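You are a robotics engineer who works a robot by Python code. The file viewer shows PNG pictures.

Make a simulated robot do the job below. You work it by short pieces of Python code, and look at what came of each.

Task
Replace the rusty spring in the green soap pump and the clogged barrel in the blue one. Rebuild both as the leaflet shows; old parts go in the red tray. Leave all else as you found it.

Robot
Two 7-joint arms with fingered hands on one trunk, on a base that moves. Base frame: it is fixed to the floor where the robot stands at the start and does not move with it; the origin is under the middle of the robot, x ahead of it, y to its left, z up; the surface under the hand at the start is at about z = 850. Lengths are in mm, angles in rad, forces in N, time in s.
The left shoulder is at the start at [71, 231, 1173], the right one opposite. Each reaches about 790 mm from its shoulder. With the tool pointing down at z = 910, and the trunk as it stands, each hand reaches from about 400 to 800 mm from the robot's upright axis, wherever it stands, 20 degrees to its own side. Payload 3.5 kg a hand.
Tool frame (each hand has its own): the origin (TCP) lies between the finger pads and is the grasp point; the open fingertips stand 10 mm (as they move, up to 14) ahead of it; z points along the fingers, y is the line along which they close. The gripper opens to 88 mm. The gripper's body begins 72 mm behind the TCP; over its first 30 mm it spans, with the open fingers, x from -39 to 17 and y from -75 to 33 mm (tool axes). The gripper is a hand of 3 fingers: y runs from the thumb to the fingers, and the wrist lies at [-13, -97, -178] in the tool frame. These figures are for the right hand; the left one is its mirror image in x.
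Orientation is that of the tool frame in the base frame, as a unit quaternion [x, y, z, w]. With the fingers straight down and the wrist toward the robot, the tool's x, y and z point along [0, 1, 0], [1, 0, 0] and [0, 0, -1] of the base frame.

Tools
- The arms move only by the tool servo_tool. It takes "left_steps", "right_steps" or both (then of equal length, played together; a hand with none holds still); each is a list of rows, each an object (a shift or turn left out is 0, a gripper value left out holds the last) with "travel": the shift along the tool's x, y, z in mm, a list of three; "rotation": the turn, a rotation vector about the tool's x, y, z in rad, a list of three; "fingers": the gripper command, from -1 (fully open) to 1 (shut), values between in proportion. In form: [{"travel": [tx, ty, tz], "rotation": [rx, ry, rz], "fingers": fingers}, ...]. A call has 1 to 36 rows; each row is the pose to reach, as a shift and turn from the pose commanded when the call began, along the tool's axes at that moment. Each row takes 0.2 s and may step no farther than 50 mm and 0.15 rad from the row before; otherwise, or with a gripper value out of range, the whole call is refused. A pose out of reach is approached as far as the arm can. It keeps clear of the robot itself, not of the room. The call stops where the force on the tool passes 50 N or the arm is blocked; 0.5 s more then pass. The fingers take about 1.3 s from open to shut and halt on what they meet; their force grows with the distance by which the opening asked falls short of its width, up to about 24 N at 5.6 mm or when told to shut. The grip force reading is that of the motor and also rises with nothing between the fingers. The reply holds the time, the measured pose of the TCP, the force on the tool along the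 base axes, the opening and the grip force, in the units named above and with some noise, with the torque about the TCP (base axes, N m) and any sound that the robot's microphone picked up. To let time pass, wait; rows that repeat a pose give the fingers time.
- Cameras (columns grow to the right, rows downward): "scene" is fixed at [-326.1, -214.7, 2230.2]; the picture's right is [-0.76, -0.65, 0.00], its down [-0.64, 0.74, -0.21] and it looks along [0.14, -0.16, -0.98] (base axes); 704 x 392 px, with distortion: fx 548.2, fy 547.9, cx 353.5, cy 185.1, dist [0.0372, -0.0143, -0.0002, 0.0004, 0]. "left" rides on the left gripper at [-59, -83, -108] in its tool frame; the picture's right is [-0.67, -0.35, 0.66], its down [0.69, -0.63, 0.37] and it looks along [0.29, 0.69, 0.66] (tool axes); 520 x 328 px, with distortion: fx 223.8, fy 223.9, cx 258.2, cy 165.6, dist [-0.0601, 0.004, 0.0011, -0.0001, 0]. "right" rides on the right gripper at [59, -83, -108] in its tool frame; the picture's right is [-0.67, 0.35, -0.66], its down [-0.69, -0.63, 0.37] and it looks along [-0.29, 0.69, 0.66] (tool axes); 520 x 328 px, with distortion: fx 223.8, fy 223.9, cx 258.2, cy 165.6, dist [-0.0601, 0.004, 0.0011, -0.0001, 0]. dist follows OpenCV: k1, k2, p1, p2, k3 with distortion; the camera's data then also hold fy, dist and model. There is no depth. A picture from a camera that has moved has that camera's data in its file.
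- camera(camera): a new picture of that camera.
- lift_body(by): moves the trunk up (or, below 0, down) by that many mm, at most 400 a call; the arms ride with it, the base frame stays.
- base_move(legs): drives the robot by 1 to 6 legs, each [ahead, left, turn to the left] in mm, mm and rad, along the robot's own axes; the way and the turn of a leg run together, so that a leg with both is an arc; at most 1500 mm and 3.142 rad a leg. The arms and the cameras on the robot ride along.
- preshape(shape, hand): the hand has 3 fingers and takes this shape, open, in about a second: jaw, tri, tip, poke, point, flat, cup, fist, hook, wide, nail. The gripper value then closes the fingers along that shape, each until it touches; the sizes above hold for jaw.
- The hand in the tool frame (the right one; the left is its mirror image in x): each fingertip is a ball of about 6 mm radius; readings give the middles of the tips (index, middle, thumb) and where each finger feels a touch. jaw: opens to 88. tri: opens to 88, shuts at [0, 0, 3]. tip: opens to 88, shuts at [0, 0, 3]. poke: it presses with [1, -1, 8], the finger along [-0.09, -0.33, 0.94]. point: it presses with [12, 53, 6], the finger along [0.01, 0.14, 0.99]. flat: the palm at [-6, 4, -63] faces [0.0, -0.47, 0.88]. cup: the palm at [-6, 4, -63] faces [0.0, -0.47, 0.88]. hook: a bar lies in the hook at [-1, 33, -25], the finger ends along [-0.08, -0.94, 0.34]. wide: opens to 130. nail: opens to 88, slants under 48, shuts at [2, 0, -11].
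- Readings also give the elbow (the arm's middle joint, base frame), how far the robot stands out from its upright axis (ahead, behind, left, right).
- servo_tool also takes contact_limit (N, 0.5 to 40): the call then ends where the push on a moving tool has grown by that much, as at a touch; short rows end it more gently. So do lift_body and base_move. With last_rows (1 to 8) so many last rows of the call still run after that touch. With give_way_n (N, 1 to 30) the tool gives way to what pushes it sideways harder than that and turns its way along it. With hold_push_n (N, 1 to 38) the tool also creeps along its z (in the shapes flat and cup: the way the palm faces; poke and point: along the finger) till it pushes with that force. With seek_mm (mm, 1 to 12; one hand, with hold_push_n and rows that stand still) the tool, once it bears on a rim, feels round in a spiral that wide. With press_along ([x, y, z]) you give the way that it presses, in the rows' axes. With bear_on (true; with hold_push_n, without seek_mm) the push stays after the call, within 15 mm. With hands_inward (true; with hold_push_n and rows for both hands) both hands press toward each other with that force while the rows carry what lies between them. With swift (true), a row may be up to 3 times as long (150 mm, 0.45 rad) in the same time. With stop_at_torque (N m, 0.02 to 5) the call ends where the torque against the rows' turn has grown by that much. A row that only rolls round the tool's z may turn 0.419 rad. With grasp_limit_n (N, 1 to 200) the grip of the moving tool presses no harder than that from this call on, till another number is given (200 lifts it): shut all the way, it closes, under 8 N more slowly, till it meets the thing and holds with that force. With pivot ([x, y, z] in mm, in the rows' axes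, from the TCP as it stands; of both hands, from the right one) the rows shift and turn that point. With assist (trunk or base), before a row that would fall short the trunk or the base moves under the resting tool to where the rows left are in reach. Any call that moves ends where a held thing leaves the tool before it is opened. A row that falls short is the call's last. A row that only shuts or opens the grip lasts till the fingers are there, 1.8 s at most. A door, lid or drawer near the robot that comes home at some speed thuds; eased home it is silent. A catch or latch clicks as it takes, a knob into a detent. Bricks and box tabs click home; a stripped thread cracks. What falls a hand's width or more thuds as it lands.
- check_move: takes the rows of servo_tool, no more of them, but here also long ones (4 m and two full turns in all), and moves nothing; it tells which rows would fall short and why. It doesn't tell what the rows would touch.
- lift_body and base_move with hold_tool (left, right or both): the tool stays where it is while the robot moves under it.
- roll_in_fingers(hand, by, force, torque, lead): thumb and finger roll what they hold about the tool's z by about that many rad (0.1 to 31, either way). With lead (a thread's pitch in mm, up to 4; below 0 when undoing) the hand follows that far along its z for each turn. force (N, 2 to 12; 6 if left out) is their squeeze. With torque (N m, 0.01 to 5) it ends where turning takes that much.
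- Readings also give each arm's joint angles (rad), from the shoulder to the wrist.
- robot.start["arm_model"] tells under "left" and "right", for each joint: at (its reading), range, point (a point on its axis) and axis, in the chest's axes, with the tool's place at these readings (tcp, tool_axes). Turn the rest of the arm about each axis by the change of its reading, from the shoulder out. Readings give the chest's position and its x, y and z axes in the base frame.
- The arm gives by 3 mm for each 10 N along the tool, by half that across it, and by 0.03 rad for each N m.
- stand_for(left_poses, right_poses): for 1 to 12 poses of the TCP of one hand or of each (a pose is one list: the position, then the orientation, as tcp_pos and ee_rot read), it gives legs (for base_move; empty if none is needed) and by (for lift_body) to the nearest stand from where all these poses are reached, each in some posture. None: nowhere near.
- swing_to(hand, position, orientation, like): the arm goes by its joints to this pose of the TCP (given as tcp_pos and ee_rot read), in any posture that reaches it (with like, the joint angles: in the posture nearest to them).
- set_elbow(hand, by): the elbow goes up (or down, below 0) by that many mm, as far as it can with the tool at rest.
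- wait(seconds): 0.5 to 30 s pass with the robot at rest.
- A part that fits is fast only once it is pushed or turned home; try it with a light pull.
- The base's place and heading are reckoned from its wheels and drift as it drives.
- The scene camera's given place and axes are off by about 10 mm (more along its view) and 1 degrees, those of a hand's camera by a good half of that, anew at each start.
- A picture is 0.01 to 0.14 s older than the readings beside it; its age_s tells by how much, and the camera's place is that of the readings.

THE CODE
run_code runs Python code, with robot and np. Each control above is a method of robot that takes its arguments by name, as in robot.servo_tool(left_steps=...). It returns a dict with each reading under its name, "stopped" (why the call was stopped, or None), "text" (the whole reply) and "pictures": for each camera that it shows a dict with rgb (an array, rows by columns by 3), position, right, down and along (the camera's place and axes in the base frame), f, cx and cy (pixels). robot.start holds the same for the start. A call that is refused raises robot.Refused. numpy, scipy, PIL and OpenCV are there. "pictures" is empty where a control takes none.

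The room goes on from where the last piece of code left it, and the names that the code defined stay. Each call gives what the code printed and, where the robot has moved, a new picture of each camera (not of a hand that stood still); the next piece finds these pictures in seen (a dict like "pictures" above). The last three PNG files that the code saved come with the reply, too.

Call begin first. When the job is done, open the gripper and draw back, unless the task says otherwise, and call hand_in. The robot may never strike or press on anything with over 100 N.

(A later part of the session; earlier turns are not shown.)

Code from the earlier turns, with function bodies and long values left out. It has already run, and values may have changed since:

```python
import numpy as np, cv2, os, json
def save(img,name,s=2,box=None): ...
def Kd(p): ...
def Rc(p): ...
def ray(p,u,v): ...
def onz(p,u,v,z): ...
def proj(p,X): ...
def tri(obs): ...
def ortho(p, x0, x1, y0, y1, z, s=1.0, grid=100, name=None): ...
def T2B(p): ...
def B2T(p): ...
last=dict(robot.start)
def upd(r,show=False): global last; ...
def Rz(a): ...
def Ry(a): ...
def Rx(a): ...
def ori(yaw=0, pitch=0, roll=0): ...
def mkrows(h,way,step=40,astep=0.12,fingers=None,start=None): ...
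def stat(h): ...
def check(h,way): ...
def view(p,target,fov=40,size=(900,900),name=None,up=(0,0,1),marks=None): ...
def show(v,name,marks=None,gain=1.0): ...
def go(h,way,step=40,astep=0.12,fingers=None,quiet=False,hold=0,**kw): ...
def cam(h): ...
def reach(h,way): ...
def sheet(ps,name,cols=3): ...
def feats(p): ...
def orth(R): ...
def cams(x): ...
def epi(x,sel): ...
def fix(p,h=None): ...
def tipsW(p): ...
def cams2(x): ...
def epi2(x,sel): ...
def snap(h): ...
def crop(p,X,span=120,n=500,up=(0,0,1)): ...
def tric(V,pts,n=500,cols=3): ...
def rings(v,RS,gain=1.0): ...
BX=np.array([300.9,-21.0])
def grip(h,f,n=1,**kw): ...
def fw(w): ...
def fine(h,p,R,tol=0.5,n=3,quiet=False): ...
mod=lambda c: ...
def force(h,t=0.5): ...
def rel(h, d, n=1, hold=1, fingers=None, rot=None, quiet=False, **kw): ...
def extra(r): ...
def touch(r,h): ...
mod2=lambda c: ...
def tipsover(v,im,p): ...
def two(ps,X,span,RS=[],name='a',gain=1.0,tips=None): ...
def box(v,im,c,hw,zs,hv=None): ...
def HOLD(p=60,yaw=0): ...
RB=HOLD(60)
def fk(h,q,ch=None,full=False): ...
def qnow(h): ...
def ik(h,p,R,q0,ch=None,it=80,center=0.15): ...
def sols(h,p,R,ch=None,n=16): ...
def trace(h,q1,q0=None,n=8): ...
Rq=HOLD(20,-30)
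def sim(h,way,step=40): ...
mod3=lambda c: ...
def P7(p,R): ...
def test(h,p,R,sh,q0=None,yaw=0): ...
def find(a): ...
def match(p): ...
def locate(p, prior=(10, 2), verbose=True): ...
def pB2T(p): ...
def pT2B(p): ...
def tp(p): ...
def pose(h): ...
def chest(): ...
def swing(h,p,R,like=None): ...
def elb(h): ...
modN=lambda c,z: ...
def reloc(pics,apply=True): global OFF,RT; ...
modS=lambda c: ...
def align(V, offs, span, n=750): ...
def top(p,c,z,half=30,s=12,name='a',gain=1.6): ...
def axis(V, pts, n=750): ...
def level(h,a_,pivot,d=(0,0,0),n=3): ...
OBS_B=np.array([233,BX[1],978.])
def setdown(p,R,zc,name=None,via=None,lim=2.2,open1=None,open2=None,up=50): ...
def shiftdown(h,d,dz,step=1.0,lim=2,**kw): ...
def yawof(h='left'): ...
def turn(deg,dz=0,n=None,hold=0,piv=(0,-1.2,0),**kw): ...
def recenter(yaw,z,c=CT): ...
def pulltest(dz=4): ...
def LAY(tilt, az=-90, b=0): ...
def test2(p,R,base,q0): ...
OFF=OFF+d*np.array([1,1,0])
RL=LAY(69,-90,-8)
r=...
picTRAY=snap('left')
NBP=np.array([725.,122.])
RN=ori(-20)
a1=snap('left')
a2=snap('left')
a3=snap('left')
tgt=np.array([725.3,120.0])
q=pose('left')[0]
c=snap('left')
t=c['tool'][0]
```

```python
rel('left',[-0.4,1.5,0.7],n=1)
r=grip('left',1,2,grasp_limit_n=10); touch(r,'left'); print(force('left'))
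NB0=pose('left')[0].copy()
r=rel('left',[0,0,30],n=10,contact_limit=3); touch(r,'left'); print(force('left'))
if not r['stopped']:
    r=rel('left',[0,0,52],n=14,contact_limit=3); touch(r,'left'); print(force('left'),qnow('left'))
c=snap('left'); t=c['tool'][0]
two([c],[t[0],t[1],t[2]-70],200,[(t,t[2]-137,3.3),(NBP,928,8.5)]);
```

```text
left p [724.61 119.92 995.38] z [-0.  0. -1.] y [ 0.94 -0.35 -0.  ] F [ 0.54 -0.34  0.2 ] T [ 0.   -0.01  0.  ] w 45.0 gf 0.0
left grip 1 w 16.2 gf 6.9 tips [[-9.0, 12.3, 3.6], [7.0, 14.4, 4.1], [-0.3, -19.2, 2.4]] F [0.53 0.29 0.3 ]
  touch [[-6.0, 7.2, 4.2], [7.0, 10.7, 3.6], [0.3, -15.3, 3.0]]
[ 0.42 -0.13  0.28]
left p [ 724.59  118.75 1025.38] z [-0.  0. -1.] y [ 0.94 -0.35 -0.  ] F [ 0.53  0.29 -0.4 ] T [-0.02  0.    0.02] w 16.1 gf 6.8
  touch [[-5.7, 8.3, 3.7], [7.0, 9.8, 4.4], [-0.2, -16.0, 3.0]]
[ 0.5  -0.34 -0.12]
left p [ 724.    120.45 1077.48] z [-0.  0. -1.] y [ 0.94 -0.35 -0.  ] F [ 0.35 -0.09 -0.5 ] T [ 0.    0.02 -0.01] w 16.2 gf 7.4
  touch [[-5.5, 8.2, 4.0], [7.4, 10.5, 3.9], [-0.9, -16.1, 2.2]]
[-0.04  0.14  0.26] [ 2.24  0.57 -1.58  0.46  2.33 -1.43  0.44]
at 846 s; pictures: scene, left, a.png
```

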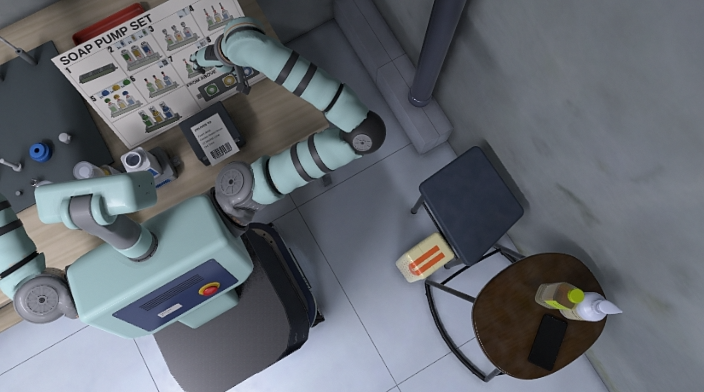

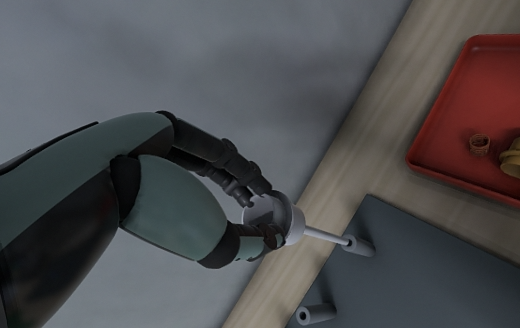

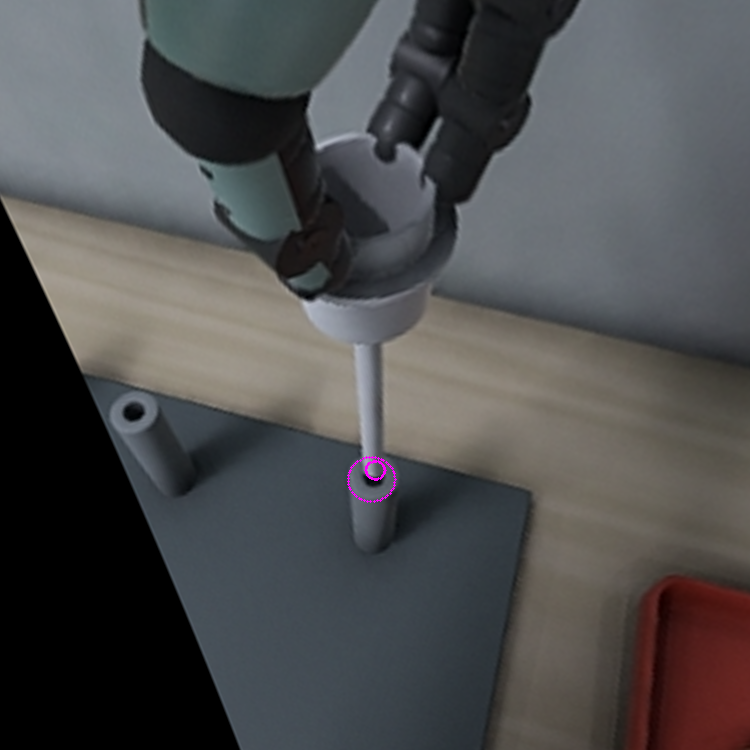

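```python
w=[([722,121,1086],RN),([690,135,1100],RN),([560,240,1118],ori(-35))]
assert reach('left',w); r=go('left',w,step=15,quiet=True); touch(r,'left')
r=upd(robot.base_move(legs=[[-152,0,0]])); extra(r)
r=upd(robot.lift_body(by=100)); extra(r)
r=upd(robot.base_move(legs=[[0,-73,0]])); extra(r); touch(r,'left'); print(pB2T([*last['robot x, y, heading'][:2],0]),last['robot x, y, heading'])
stat('left'); stat('right')
ps=[snap('right'),snap('left')]
go('right',[([200,-300,1150],HOLD(10,-50))],quiet=True); ps.append(snap('right'))
go('right',[([215,-200,1150],HOLD(10,-75))],quiet=True); ps.append(snap('right'))
go('left',[([340,90,1215],ori(-25))],step=20,quiet=True); ps.append(snap('left'))
for p in ps: locate(p)
```

```text
touch [[-6.2, 7.9, 4.6], [6.3, 11.0, 4.5], [0.0, -15.0, 3.3]]
  touch [[-4.5, 8.2, 3.2], [7.2, 11.3, 3.8], [0.7, -16.3, 2.9]]
[-172.56  -59.28   -1.12] [-181.4, -0.9, -0.334]
left p [ 409.22  163.19 1217.28] z [-0.  0. -1.] y [ 0.82 -0.57 -0.  ] F [ 0.18  0.38 -0.3 ] T [0.01 0.03 0.01] w 15.6 gf 7.4
right p [ 192.66 -371.24 1198.78] z [ 0.07 -0.06 -1.  ] y [0.65 0.76 0.  ] F [-0.51  0.56  0.2 ] T [-0.    0.03  0.02] w 59.4 gf 0.1
locate right 112 rms 0.32 dcam [1.69 1.08 1.24] drot(deg) [0.07 0.06 0.13] dTCP [1.52 1.47 1.14]
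locate left 236 rms 0.31 dcam [0.34 1.87 0.79] drot(deg) [-0.02 -0.05  0.04] dTCP [0.42 1.9  0.87]
locate right 164 rms 0.31 dcam [ 0.95 -0.18  1.69] drot(deg) [ 0.13 -0.01  0.04] dTCP [0.97 0.14 1.71]
locate right 270 rms 0.28 dcam [ 1.23 -0.14  0.68] drot(deg) [ 0.08 -0.03  0.12] dTCP [1.41 0.22 0.67]
locate left 369 rms 0.27 dcam [1.04 1.47 0.98] drot(deg) [ 0.05 -0.1   0.1 ] dTCP [1.18 1.73 1.17]
at 862 s; pictures: scene, right, left
```

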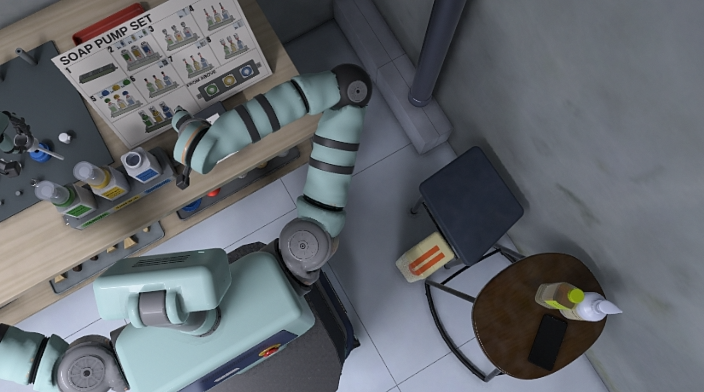

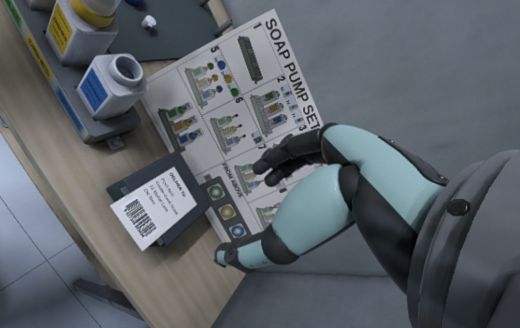

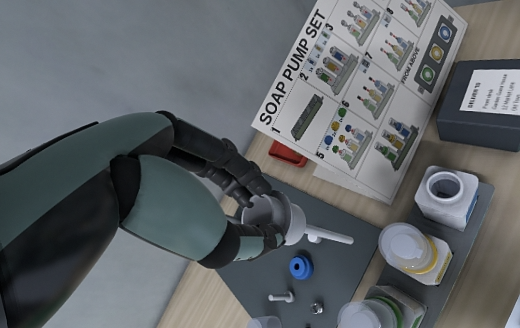

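```python
OFF=OFF+np.array([1.0,1.2,1.1])
print(qnow('right'))
go('right',[([200,-250,1145],HOLD(10,-40))],quiet=True)
Pq2=np.array([180,-288,1150.])
q1,e,m,pts=ik('right',Pq2,Rq,np.array([0.95,1.62,-0.05,2.41,2.32,-1.6,0.5])); trace('right',q1,n=4)
swing('right',Pq2,Rq,[0.95,1.62,-0.05,2.41,2.32,-1.6,0.5])
w=[([215,-238,1130],HOLD(5,-25)),([213,-120,1070],HOLD(10,-15)),([213,-45,1020],HOLD(35,-5)),(OBS_B,RB)]
if reach('right',w): go('right',w,step=30,astep=0.1,fingers=fw(14))
RBa=ori(-50)
go('left',[([*BX,1210],RBa),([*BX,1145],RBa)],step=20)
c=snap('left'); b=snap('right')
V=two([c,b],[*BX,1030],130,[(BX,990,15),(BX,990,18.5)]);
```

```text
[ 1.88  1.26 -0.95  2.35  2.23 -2.07  1.91]
  tcp [ 198. -248. 1145.] z [ 0.1 -0.1 -1. ] elbow [  34. -558. 1205.] wrist [ 122. -311. 1322.]
  tcp [ 194. -260. 1146.] z [ 0.2 -0.1 -1. ] elbow [  17. -566. 1201.] wrist [ 115. -324. 1321.]
  tcp [ 190. -271. 1147.] z [ 0.2 -0.1 -1. ] elbow [  -1. -573. 1201.] wrist [ 107. -335. 1321.]
  tcp [ 185. -281. 1148.] z [ 0.3 -0.1 -1. ] elbow [ -18. -578. 1203.] wrist [  98. -343. 1321.]
  tcp [ 180. -288. 1150.] z [ 0.3 -0.2 -0.9] elbow [ -34. -581. 1208.] wrist [  89. -347. 1321.]
right p [ 178.93 -287.17 1150.78] z [ 0.29 -0.17 -0.94] y [ 0.5   0.87 -0.  ] F [0. 0. 0.] T [-0.01 -0.03  0.01] w 59.4 gf 0.1
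[ 0.84  1.69  0.08  2.41  2.33 -1.52  0.45] [ -34.1  -578.98 1214.68]
right p [234.96 -21.99 977.88] z [ 0.87  0.   -0.5 ] y [-0.  1. -0.] F [ 0.16 -0.47 -1.1 ] T [ 0.   -0.01 -0.03] w 14.1 gf 0.1
   err 2.2 mm 0.1 deg
left p [ 300.1   -21.38 1145.98] z [-0.  0. -1.] y [ 0.64 -0.77 -0.  ] F [-0.22 -0.29  0.3 ] T [ 0.02  0.01 -0.02] w 15.0 gf 7.3
   err 1.3 mm 0.2 deg
at 875 s; pictures: scene, right, left, a.png
```

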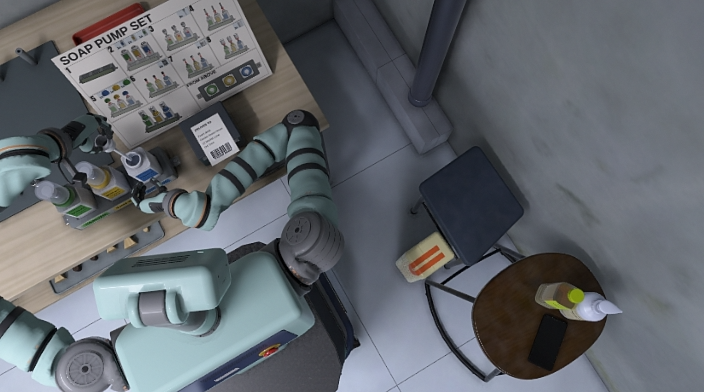

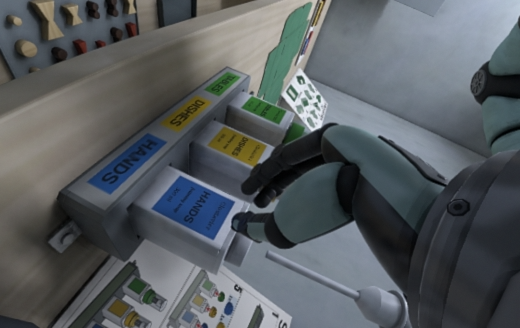

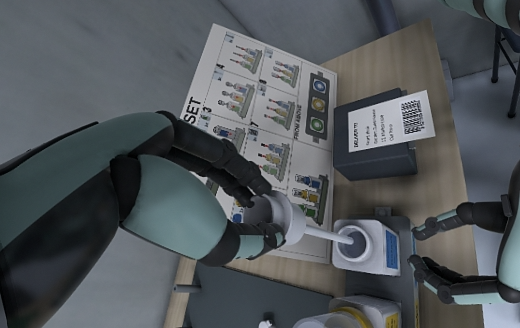

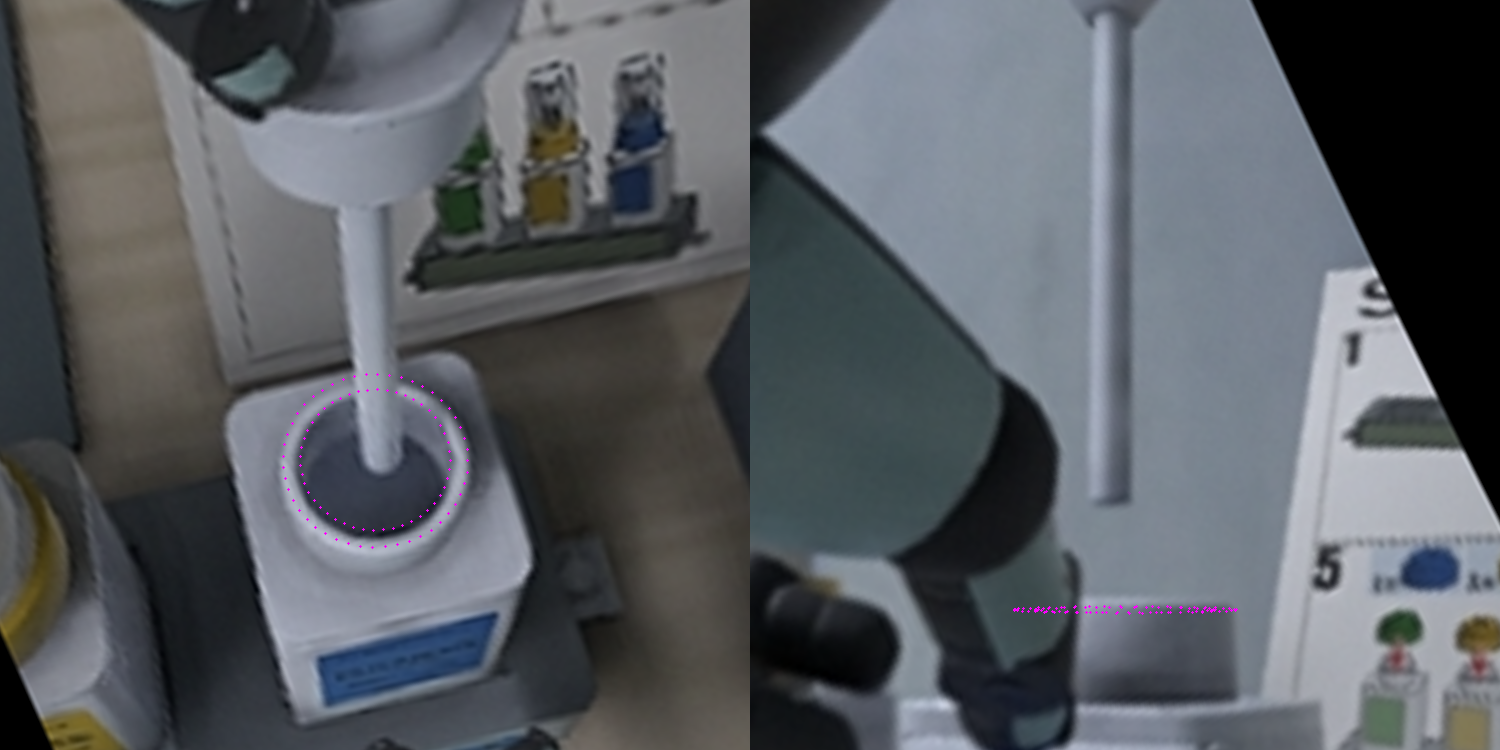

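```python
ax,at=axis(V,[((381,465),(364,210)),((1109,500),(1112,20))]); print(at(1010),at(1100))
nk,atn=axis(V,[((375,560),(375,400)),((1122,700),(1122,600))]); N0=atn(990); print('neck',N0)
piv=at(1100); d=N0-piv; d[2]=0
level('left',ax,piv,d)
r=rel('left',[0,0,-90],n=18,contact_limit=2.5); touch(r,'left')
c=snap('left'); b=snap('right')
V=two([c,b],[*BX,1015],90,[]);
```

```text
axis [ 4.89  1.94 99.86] tilt 3.0 deg
[ 295.45  -20.6  1010.  ] [ 299.86  -18.85 1100.  ]
axis [ -0.08   0.02 100.  ] tilt 0.0 deg
neck [300.12 -20.81 990.  ]
left p [ 297.84  -24.92 1145.88] z [ 0.05  0.02 -1.  ] y [ 0.64 -0.77  0.01] F [-0.04  0.73 -0.9 ] T [ 0.03  0.02 -0.01] w 15.0 gf 6.9
   err 2.9 mm 0.1 deg
left p [ 298.38  -23.15 1055.98] z [ 0.05  0.02 -1.  ] y [ 0.64 -0.76  0.01] F [-0.4  -0.67 -1.  ] T [-0.02  0.03  0.  ] w 15.0 gf 7.1
  touch [[-6.2, 8.2, 4.6], [7.6, 10.7, 5.2], [0.0, -14.3, 2.8]]
at 880 s; pictures: scene, left, a.png
```

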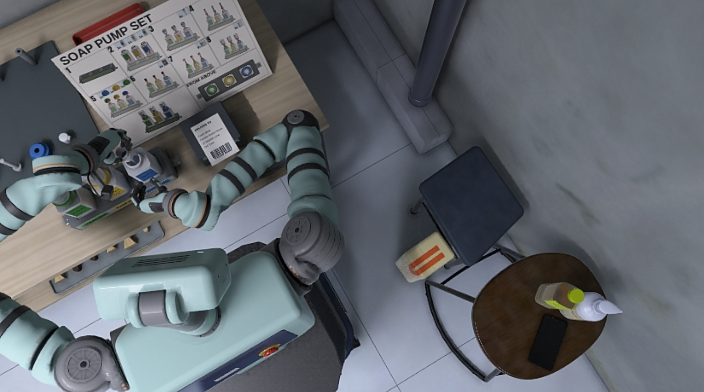

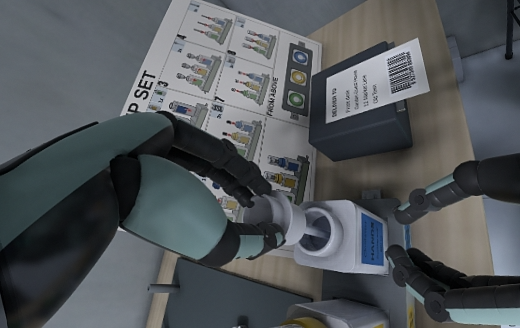

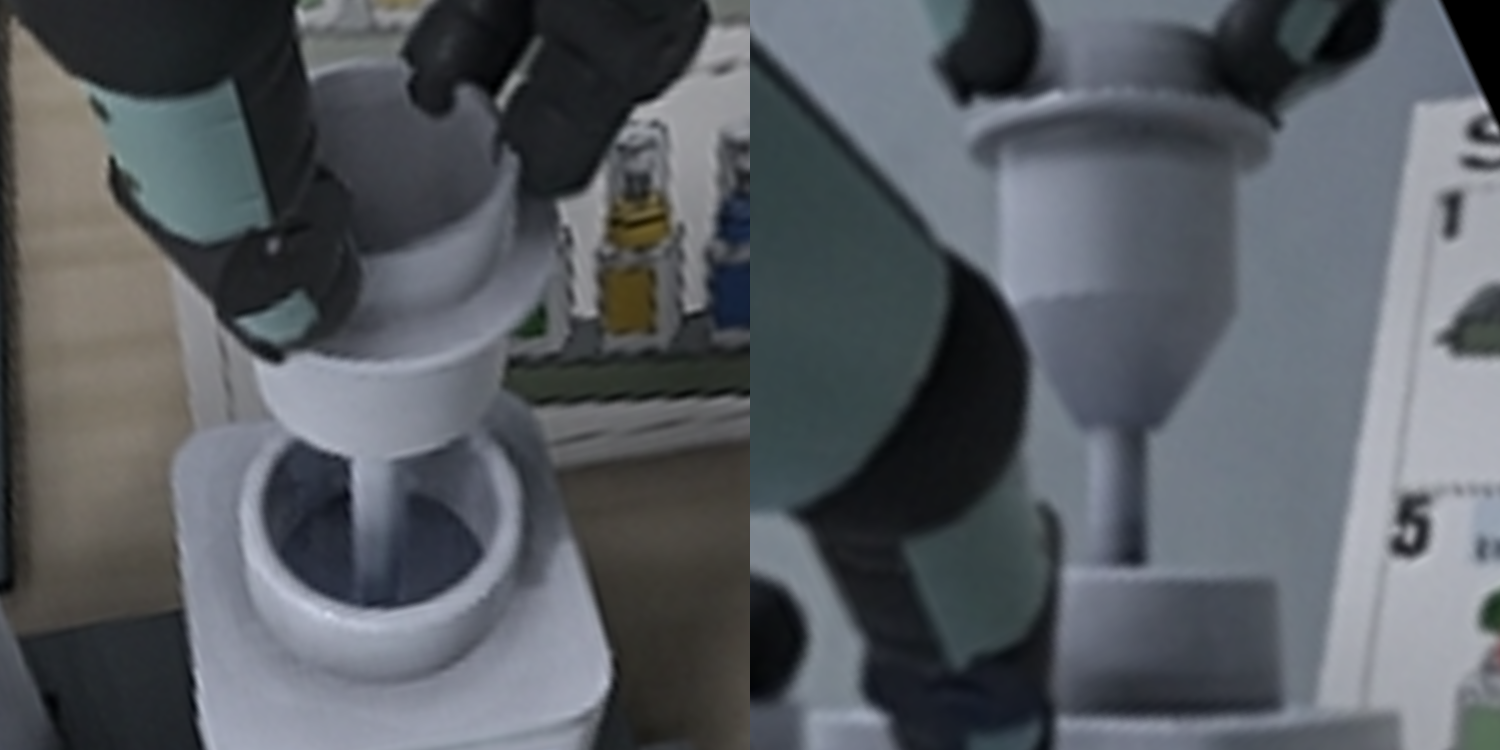

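```python
r=rel('left',[0,0,-28],n=10,hold=0,contact_limit=2.5)
if not r['stopped']: r=rel('left',[0,0,-31],n=22,hold=0,contact_limit=2.5)
touch(r,'left'); print(force('left'))
c=snap('left'); b=snap('right')
V=two([c,b],[*BX,995],80,[(BX,1003,14.3),(BX,992,19)]);
```

```text
left p [ 298.89  -23.39 1027.18] z [ 0.05  0.02 -1.  ] y [ 0.64 -0.76  0.01] F [ 0.7  -0.18  0.1 ] T [-0.    0.03 -0.04] w 15.7 gf 6.7
STOPPED: stopped in row 19 (left hand): the force on the tool changed by as much as was asked; the commanded pose now lies on the row's line, as far along as the tool got
left p [ 298.3   -24.13 1003.58] z [ 0.05  0.02 -1.  ] y [ 0.64 -0.76  0.01] F [-0.6   0.21  0.9 ] T [-0.03 -0.02  0.01] w 17.3 gf 8.7
  touch [[-5.6, 7.3, 2.9], [6.7, 12.0, 4.6], [0.2, -15.8, 1.7]]
[0.04 0.08 0.79]
at 889 s; pictures: scene, left, a.png
```

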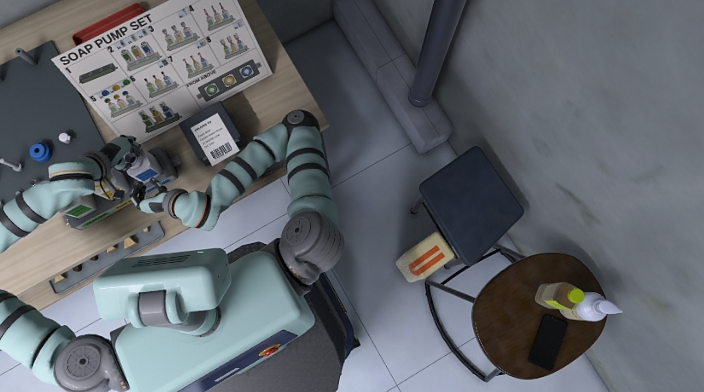

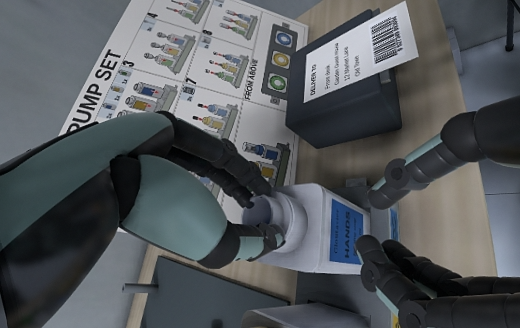

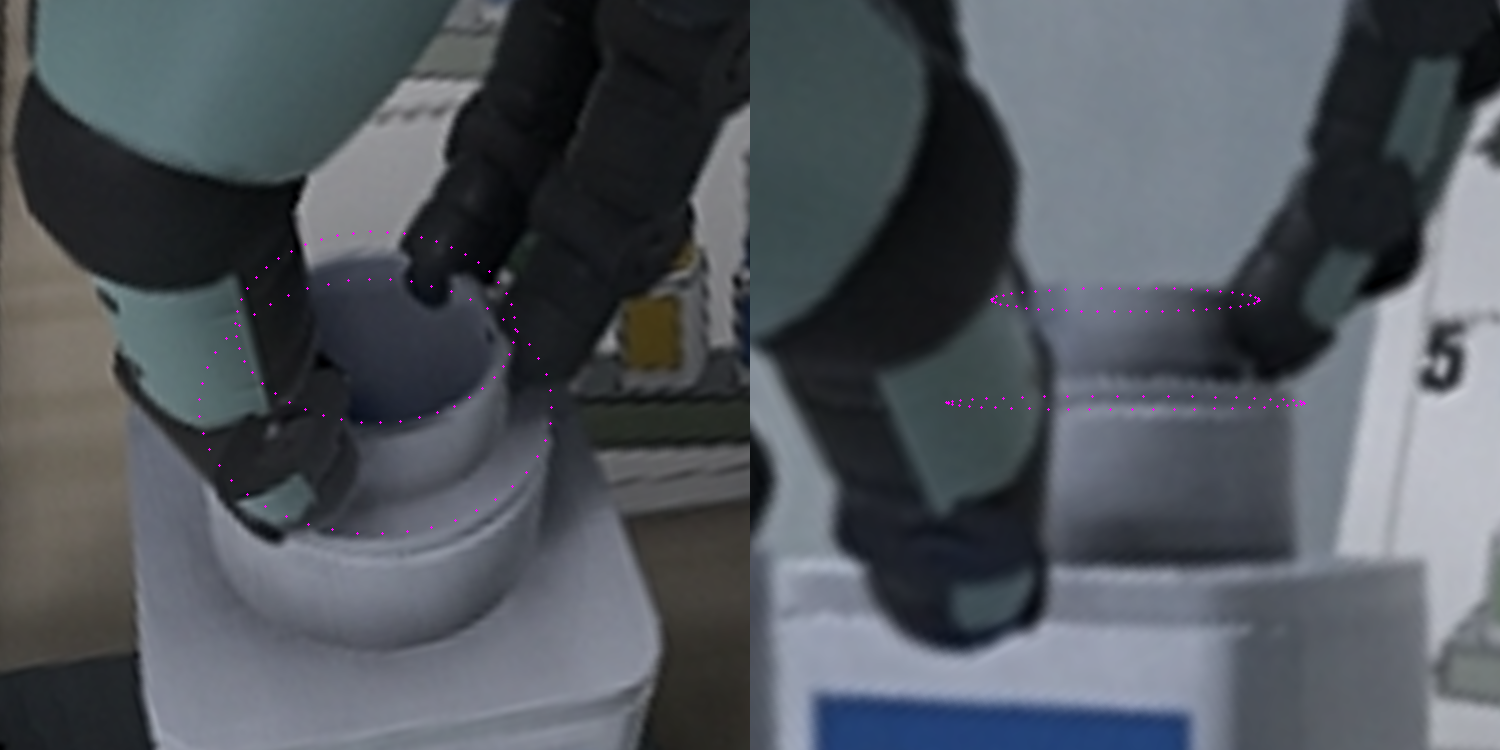

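```python
grip('left',fw(32),2); grip('left',fw(44))
rel('left',[0,0,45],n=6,quiet=True)
c=snap('left'); b=snap('right'); two([c,b],[*BX,995],80,[(BX,1003,14.3),(BX,992,19)],'b')
PP=np.array([478.3,267.7]); R_=ori(-30)
w=[([*BX,1100],ori(-50)),([400,70,1105],ori(-45)),([*PP,1095],R_),([*PP,960],R_)]
assert reach('left',w); go('left',w,step=35,fingers=fw(30),quiet=True)
q=pose('left')[0]; rel('left',[*(PP-q[:2]),948-q[2]],n=2)
c=snap('left'); two([c],[*PP,900],100,[(PP,858,10.5),(PP,929,5.5)],gain=1.5);
```

```text
left grip 0.27 w 30.7 gf 0.1 tips [[-8.2, 21.0, 3.3], [7.1, 22.3, 3.9], [0.1, -23.1, 3.0]] F [0.31 0.64 0.2 ]
left grip 0.0 w 42.5 gf 0.1 tips [[-7.7, 28.2, 4.0], [7.5, 28.3, 4.0], [-0.3, -28.7, 3.2]] F [-0.33 -1.17  0.3 ]
left p [480.81 269.85 948.58] z [-0.  0. -1.] y [ 0.87 -0.49 -0.  ] F [0.82 0.39 0.  ] T [-0.01 -0.01  0.  ] w 32.2 gf 0.1
at 899 s; pictures: scene, left, b.png, a.png
```

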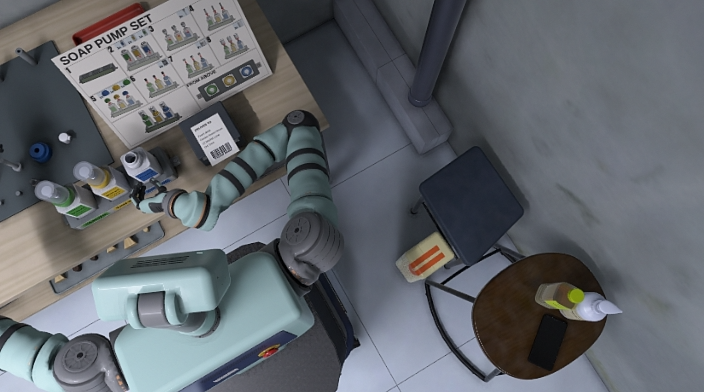

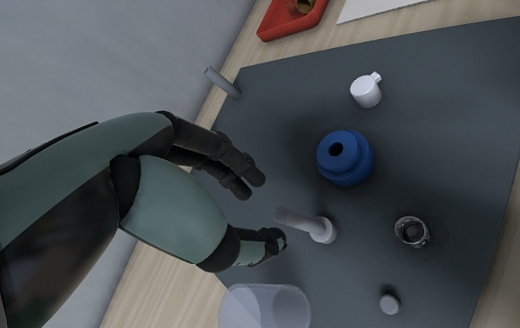

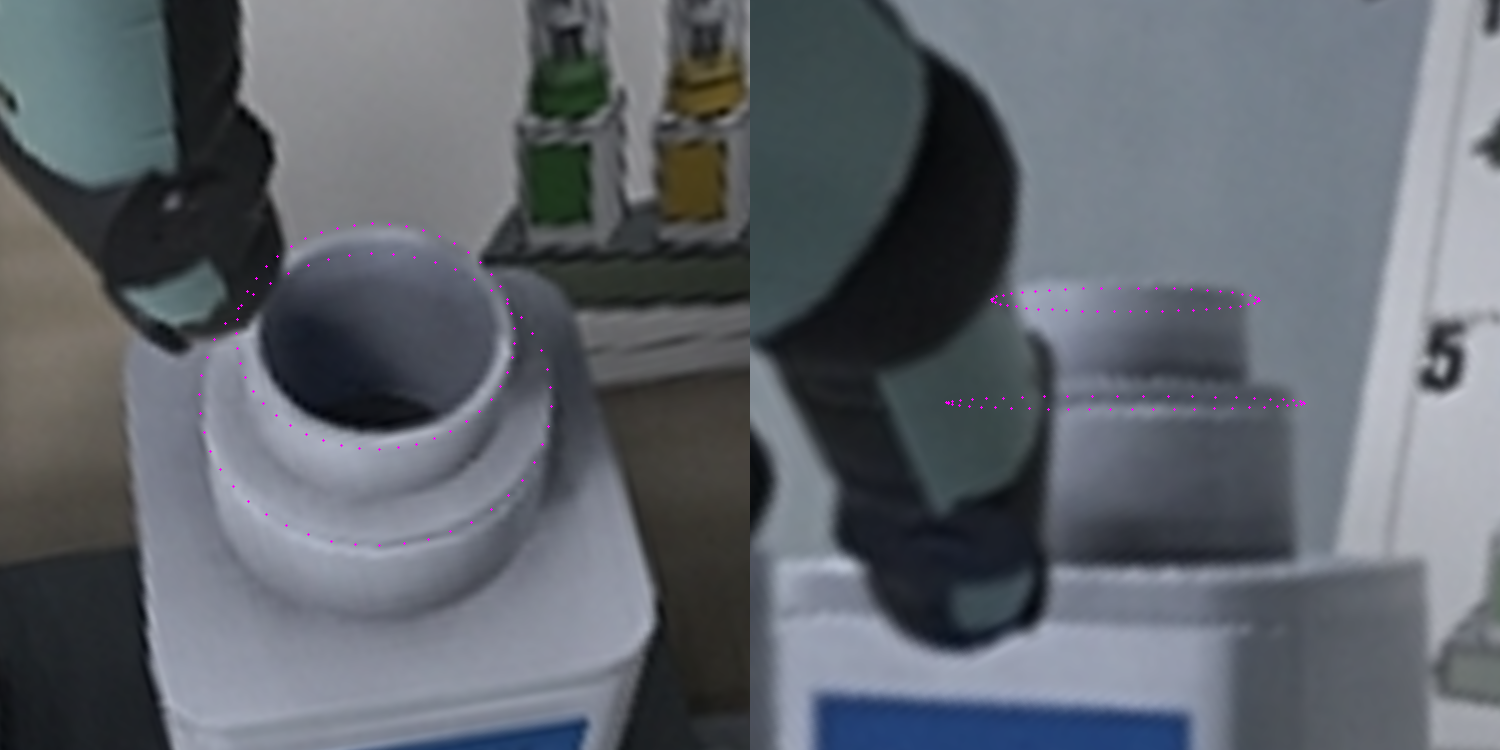

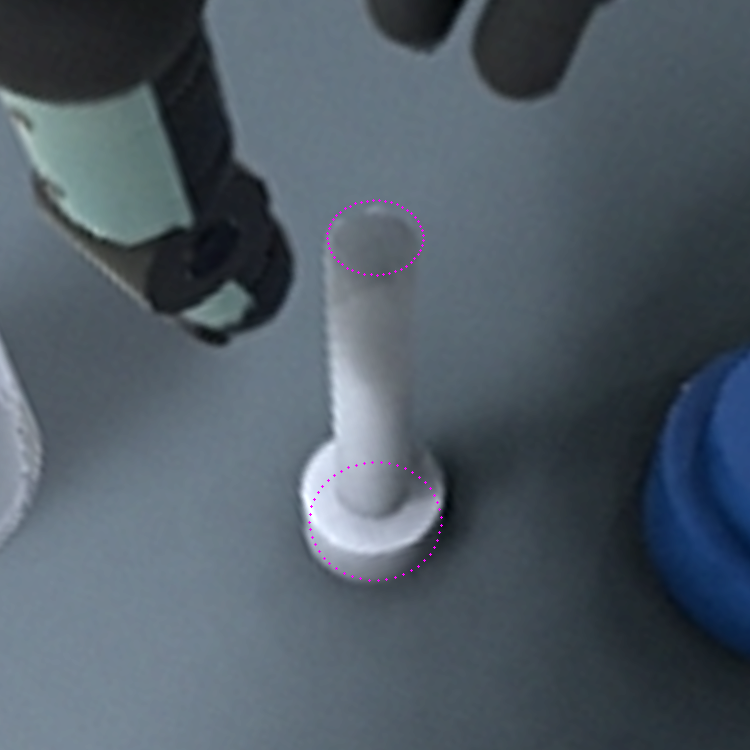

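```python
q=pose('left')[0]; rel('left',[*(PP+[0,0.3]-q[:2]),914-q[2]],n=8,contact_limit=2.5)
q=pose('left')[0]
if np.linalg.norm(q[:2]-PP)>1.3: rel('left',[*(PP-q[:2])*0.8,0],n=1)
r=grip('left',1,2,grasp_limit_n=4.5); touch(r,'left'); print(force('left'))
r=rel('left',[0,0,25],n=5); touch(r,'left')
RS_=ori(-60)
w=[([*PP,1110],R_),([400,80,1135],ori(-45)),([*BX,1135],RS_),([*BX,1085],RS_)]
assert reach('left',w); r=go('left',w,step=25,quiet=True); touch(r,'left')
q=pose('left')[0]; rel('left',[*(N0[:2]-q[:2]),1068-q[2]],n=3)
c=snap('left'); b=snap('right')
V=two([c,b],[*BX,1030],100,[]);
```

```text
left p [477.6  268.73 914.78] z [ 0.  0. -1.] y [ 0.87 -0.49 -0.  ] F [-0.42  0.28  1.  ] T [-0.03 -0.   -0.01] w 32.2 gf 0.1
left grip 1 w 4.9 gf 3.6 tips [[-6.6, 7.3, 3.4], [6.1, 5.5, 3.1], [-0.8, -10.0, 2.1]] F [ 0.42 -0.28  0.  ]
  touch [[-3.8, 4.5, 3.0], [3.9, 3.0, 2.6], [1.0, -5.5, 2.1]]
[-0.09 -0.28 -0.04]
left p [475.32 268.57 940.08] z [ 0.  0. -1.] y [ 0.87 -0.49 -0.  ] F [-0.53 -0.29  0.1 ] T [ 0.03 -0.01  0.01] w 4.8 gf 4.1
  touch [[-3.5, 4.0, 2.9], [4.2, 3.1, 2.9], [0.1, -6.5, 2.4]]
  touch [[-4.4, 4.2, 4.3], [5.5, 2.2, 2.6], [-0.1, -4.5, 2.6]]
left p [ 298.73  -21.12 1068.88] z [ 0. -0. -1.] y [ 0.5  -0.87  0.  ] F [ 0.57  0.2  -0.3 ] T [-0.03 -0.03 -0.01] w 2.9 gf 4.5
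at 912 s; pictures: scene, left, a.png
```

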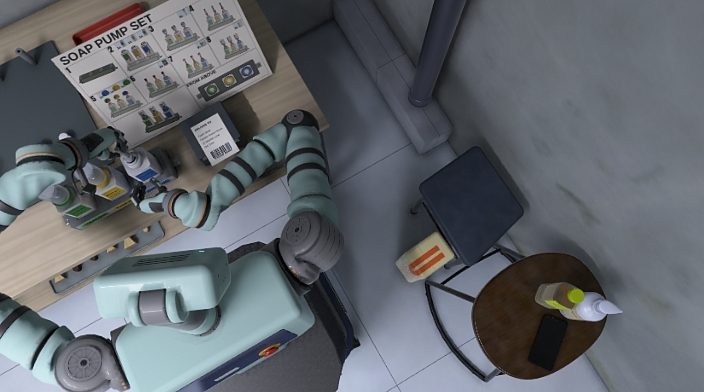

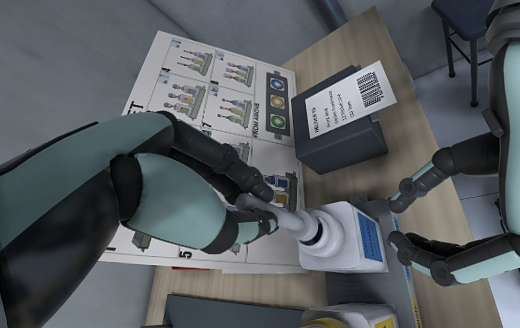

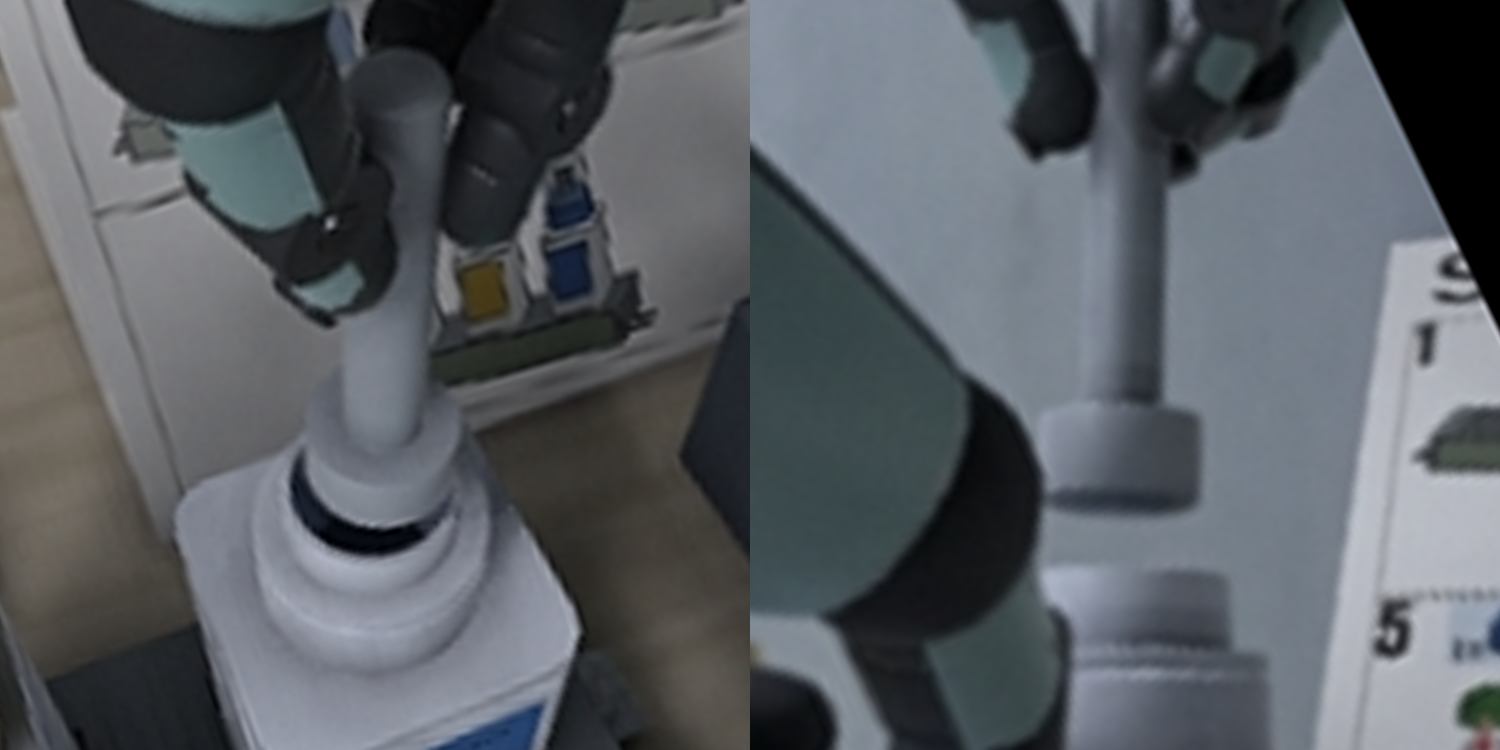

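```python
stat('left'); stat('right')
c=snap('left'); b=snap('right')
V=two([c,b],[*BX,1030],100)
```

```text
left p [ 298.77  -21.21 1068.98] z [ 0.  0. -1.] y [ 0.5  -0.87  0.  ] F [ 0.16  0.16 -0.1 ] T [-0.03  0.01 -0.01] w 2.9 gf 5.1
right p [234.93 -22.21 977.88] z [ 0.87 -0.   -0.5 ] y [ 0.  1. -0.] F [0.28 0.42 0.6 ] T [-0.01 -0.01  0.05] w 14.1 gf 0.1
at 913 s; pictures: scene, a.png
```

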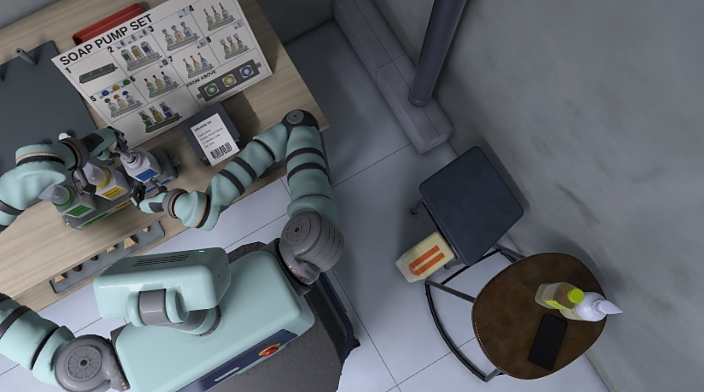

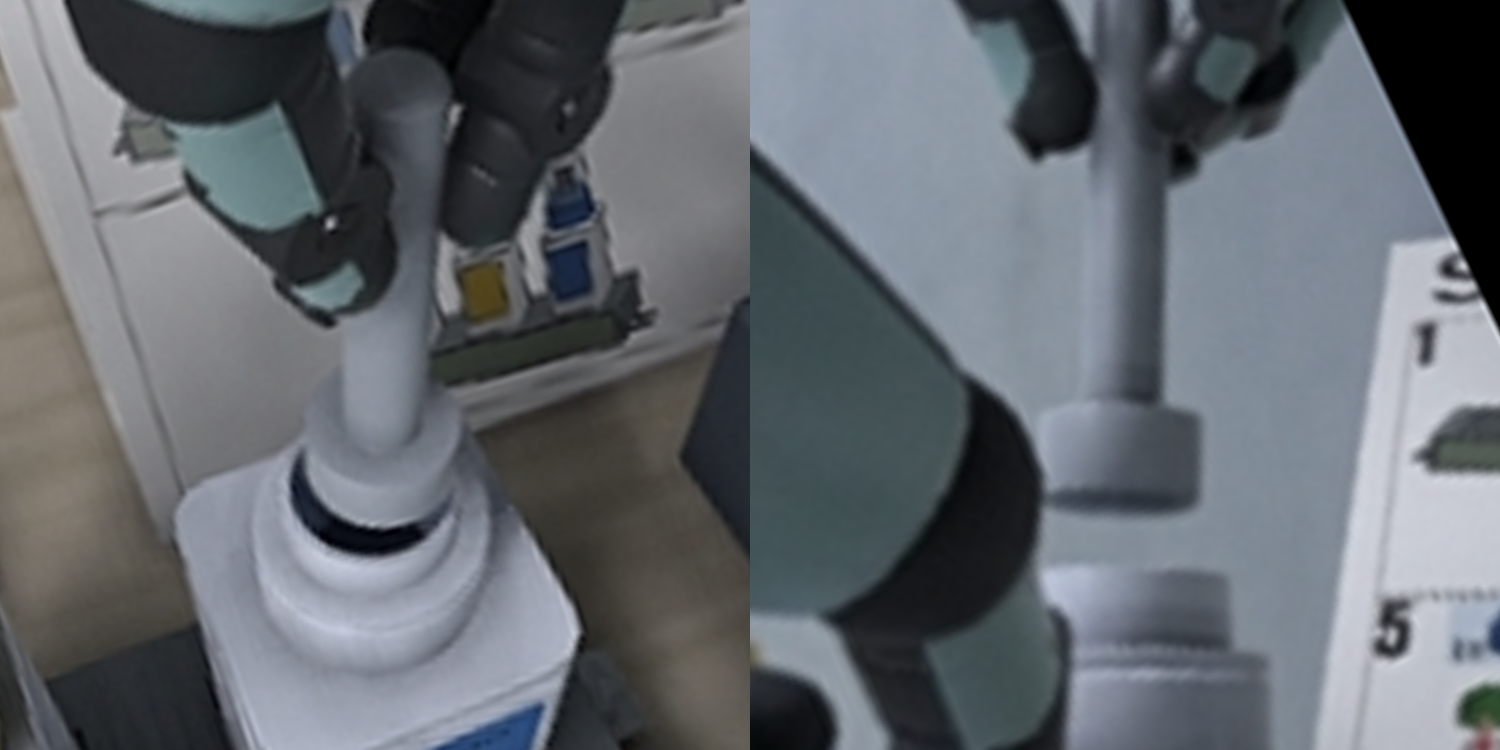

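```python
a_,at=axis(V,[((381,440),(400,80)),((1121,470),(1131,20))])
print(at(1012),at(1069))
a2,at2=axis(V,[((371,600),(371,480)),((1127,700),(1127,570))]); print(at2(1003))
d=align(V,[10,-6],100)
level('left',a_,at(1012),d=(d[0],d[1],-3))
c=snap('left'); b=snap('right')
V=two([c,b],[*BX,1025],100)
```

```text
axis [-0.41 -2.56 99.97] tilt 1.5 deg
[ 299.22  -21.09 1012.  ] [ 298.99  -22.55 1069.  ]
axis [ -0.28  -0.16 100.  ] tilt 0.2 deg
[ 301.96  -20.8  1003.  ]
shift [2.62 0.33]
left p [ 302.01  -19.87 1066.78] z [-0.01 -0.03 -1.  ] y [ 0.5  -0.87  0.02] F [ 0.88  0.2  -0.1 ] T [-0.01  0.03 -0.01] w 2.9 gf 4.9
   err 1.0 mm 0.4 deg
at 915 s; pictures: scene, left, a.png
```

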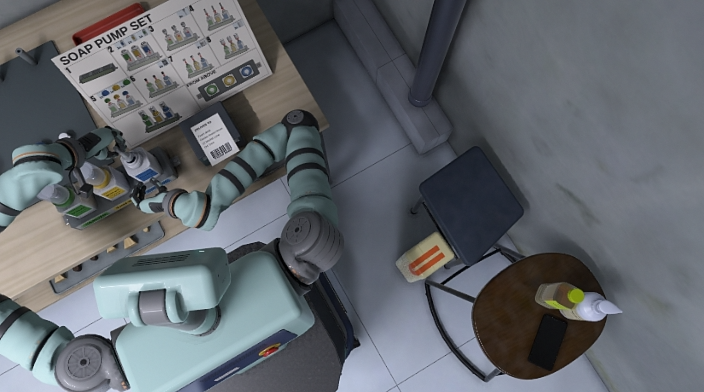

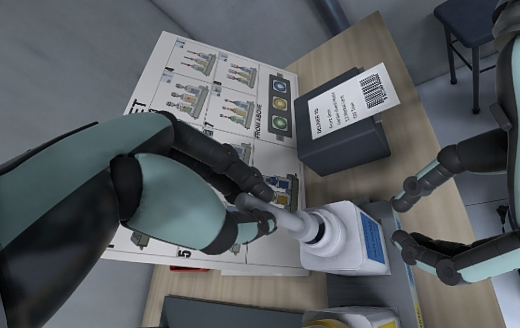

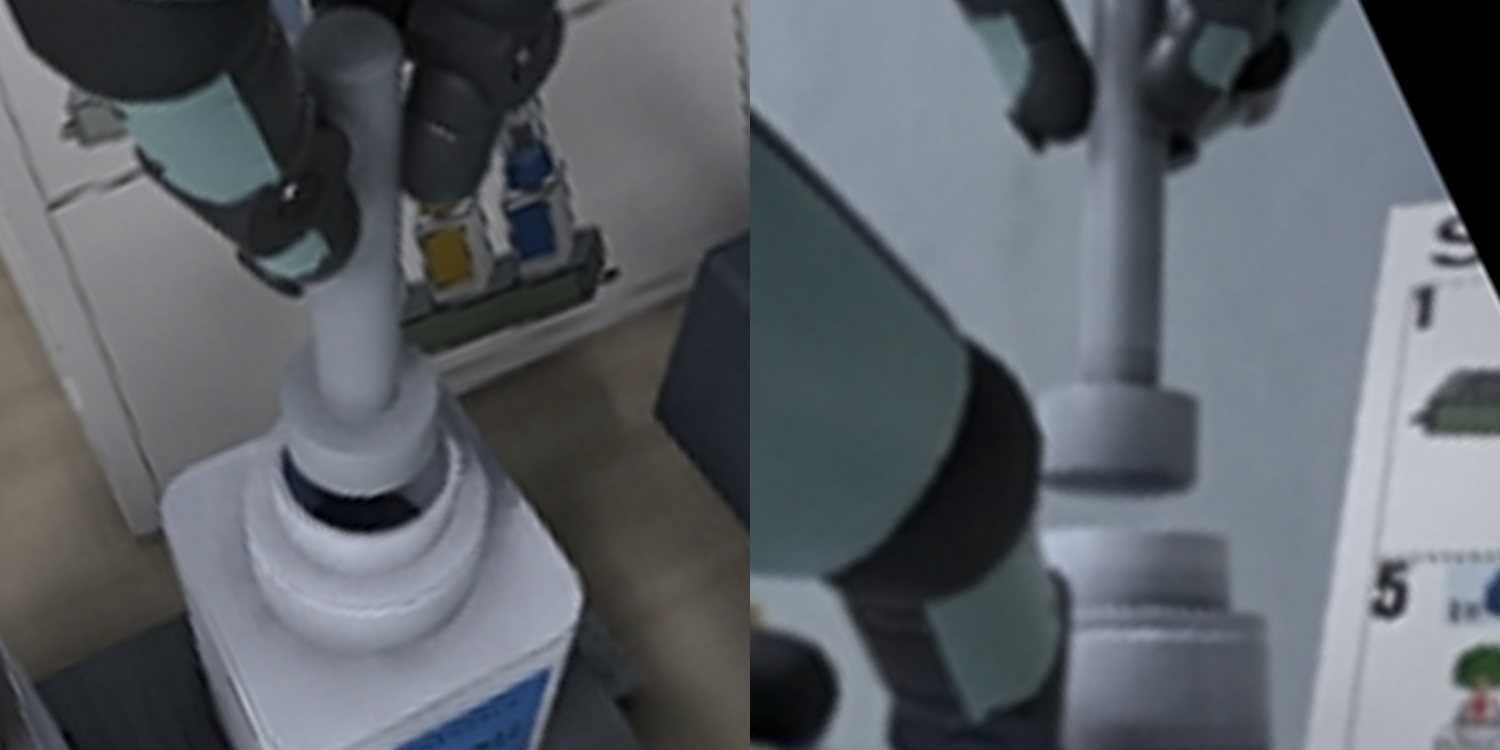

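```python
d=align(V,[-6,-7],100)
r=shiftdown('left',d,16,step=1.0,lim=1.5)
c=snap('left'); b=snap('right')
V=two([c,b],[*BX,1020],100)
```

```text
shift [ 0.13 -0.97]
left p [ 301.95  -20.63 1053.08] z [-0.   -0.03 -1.  ] y [ 0.5  -0.87  0.02] F [ 0.02  0.54 -0.5 ] T [ 0.02 -0.   -0.01] w 3.4 gf 3.0
  F [-0.06  0.08 -0.05]
at 921 s; pictures: scene, left, a.png
```

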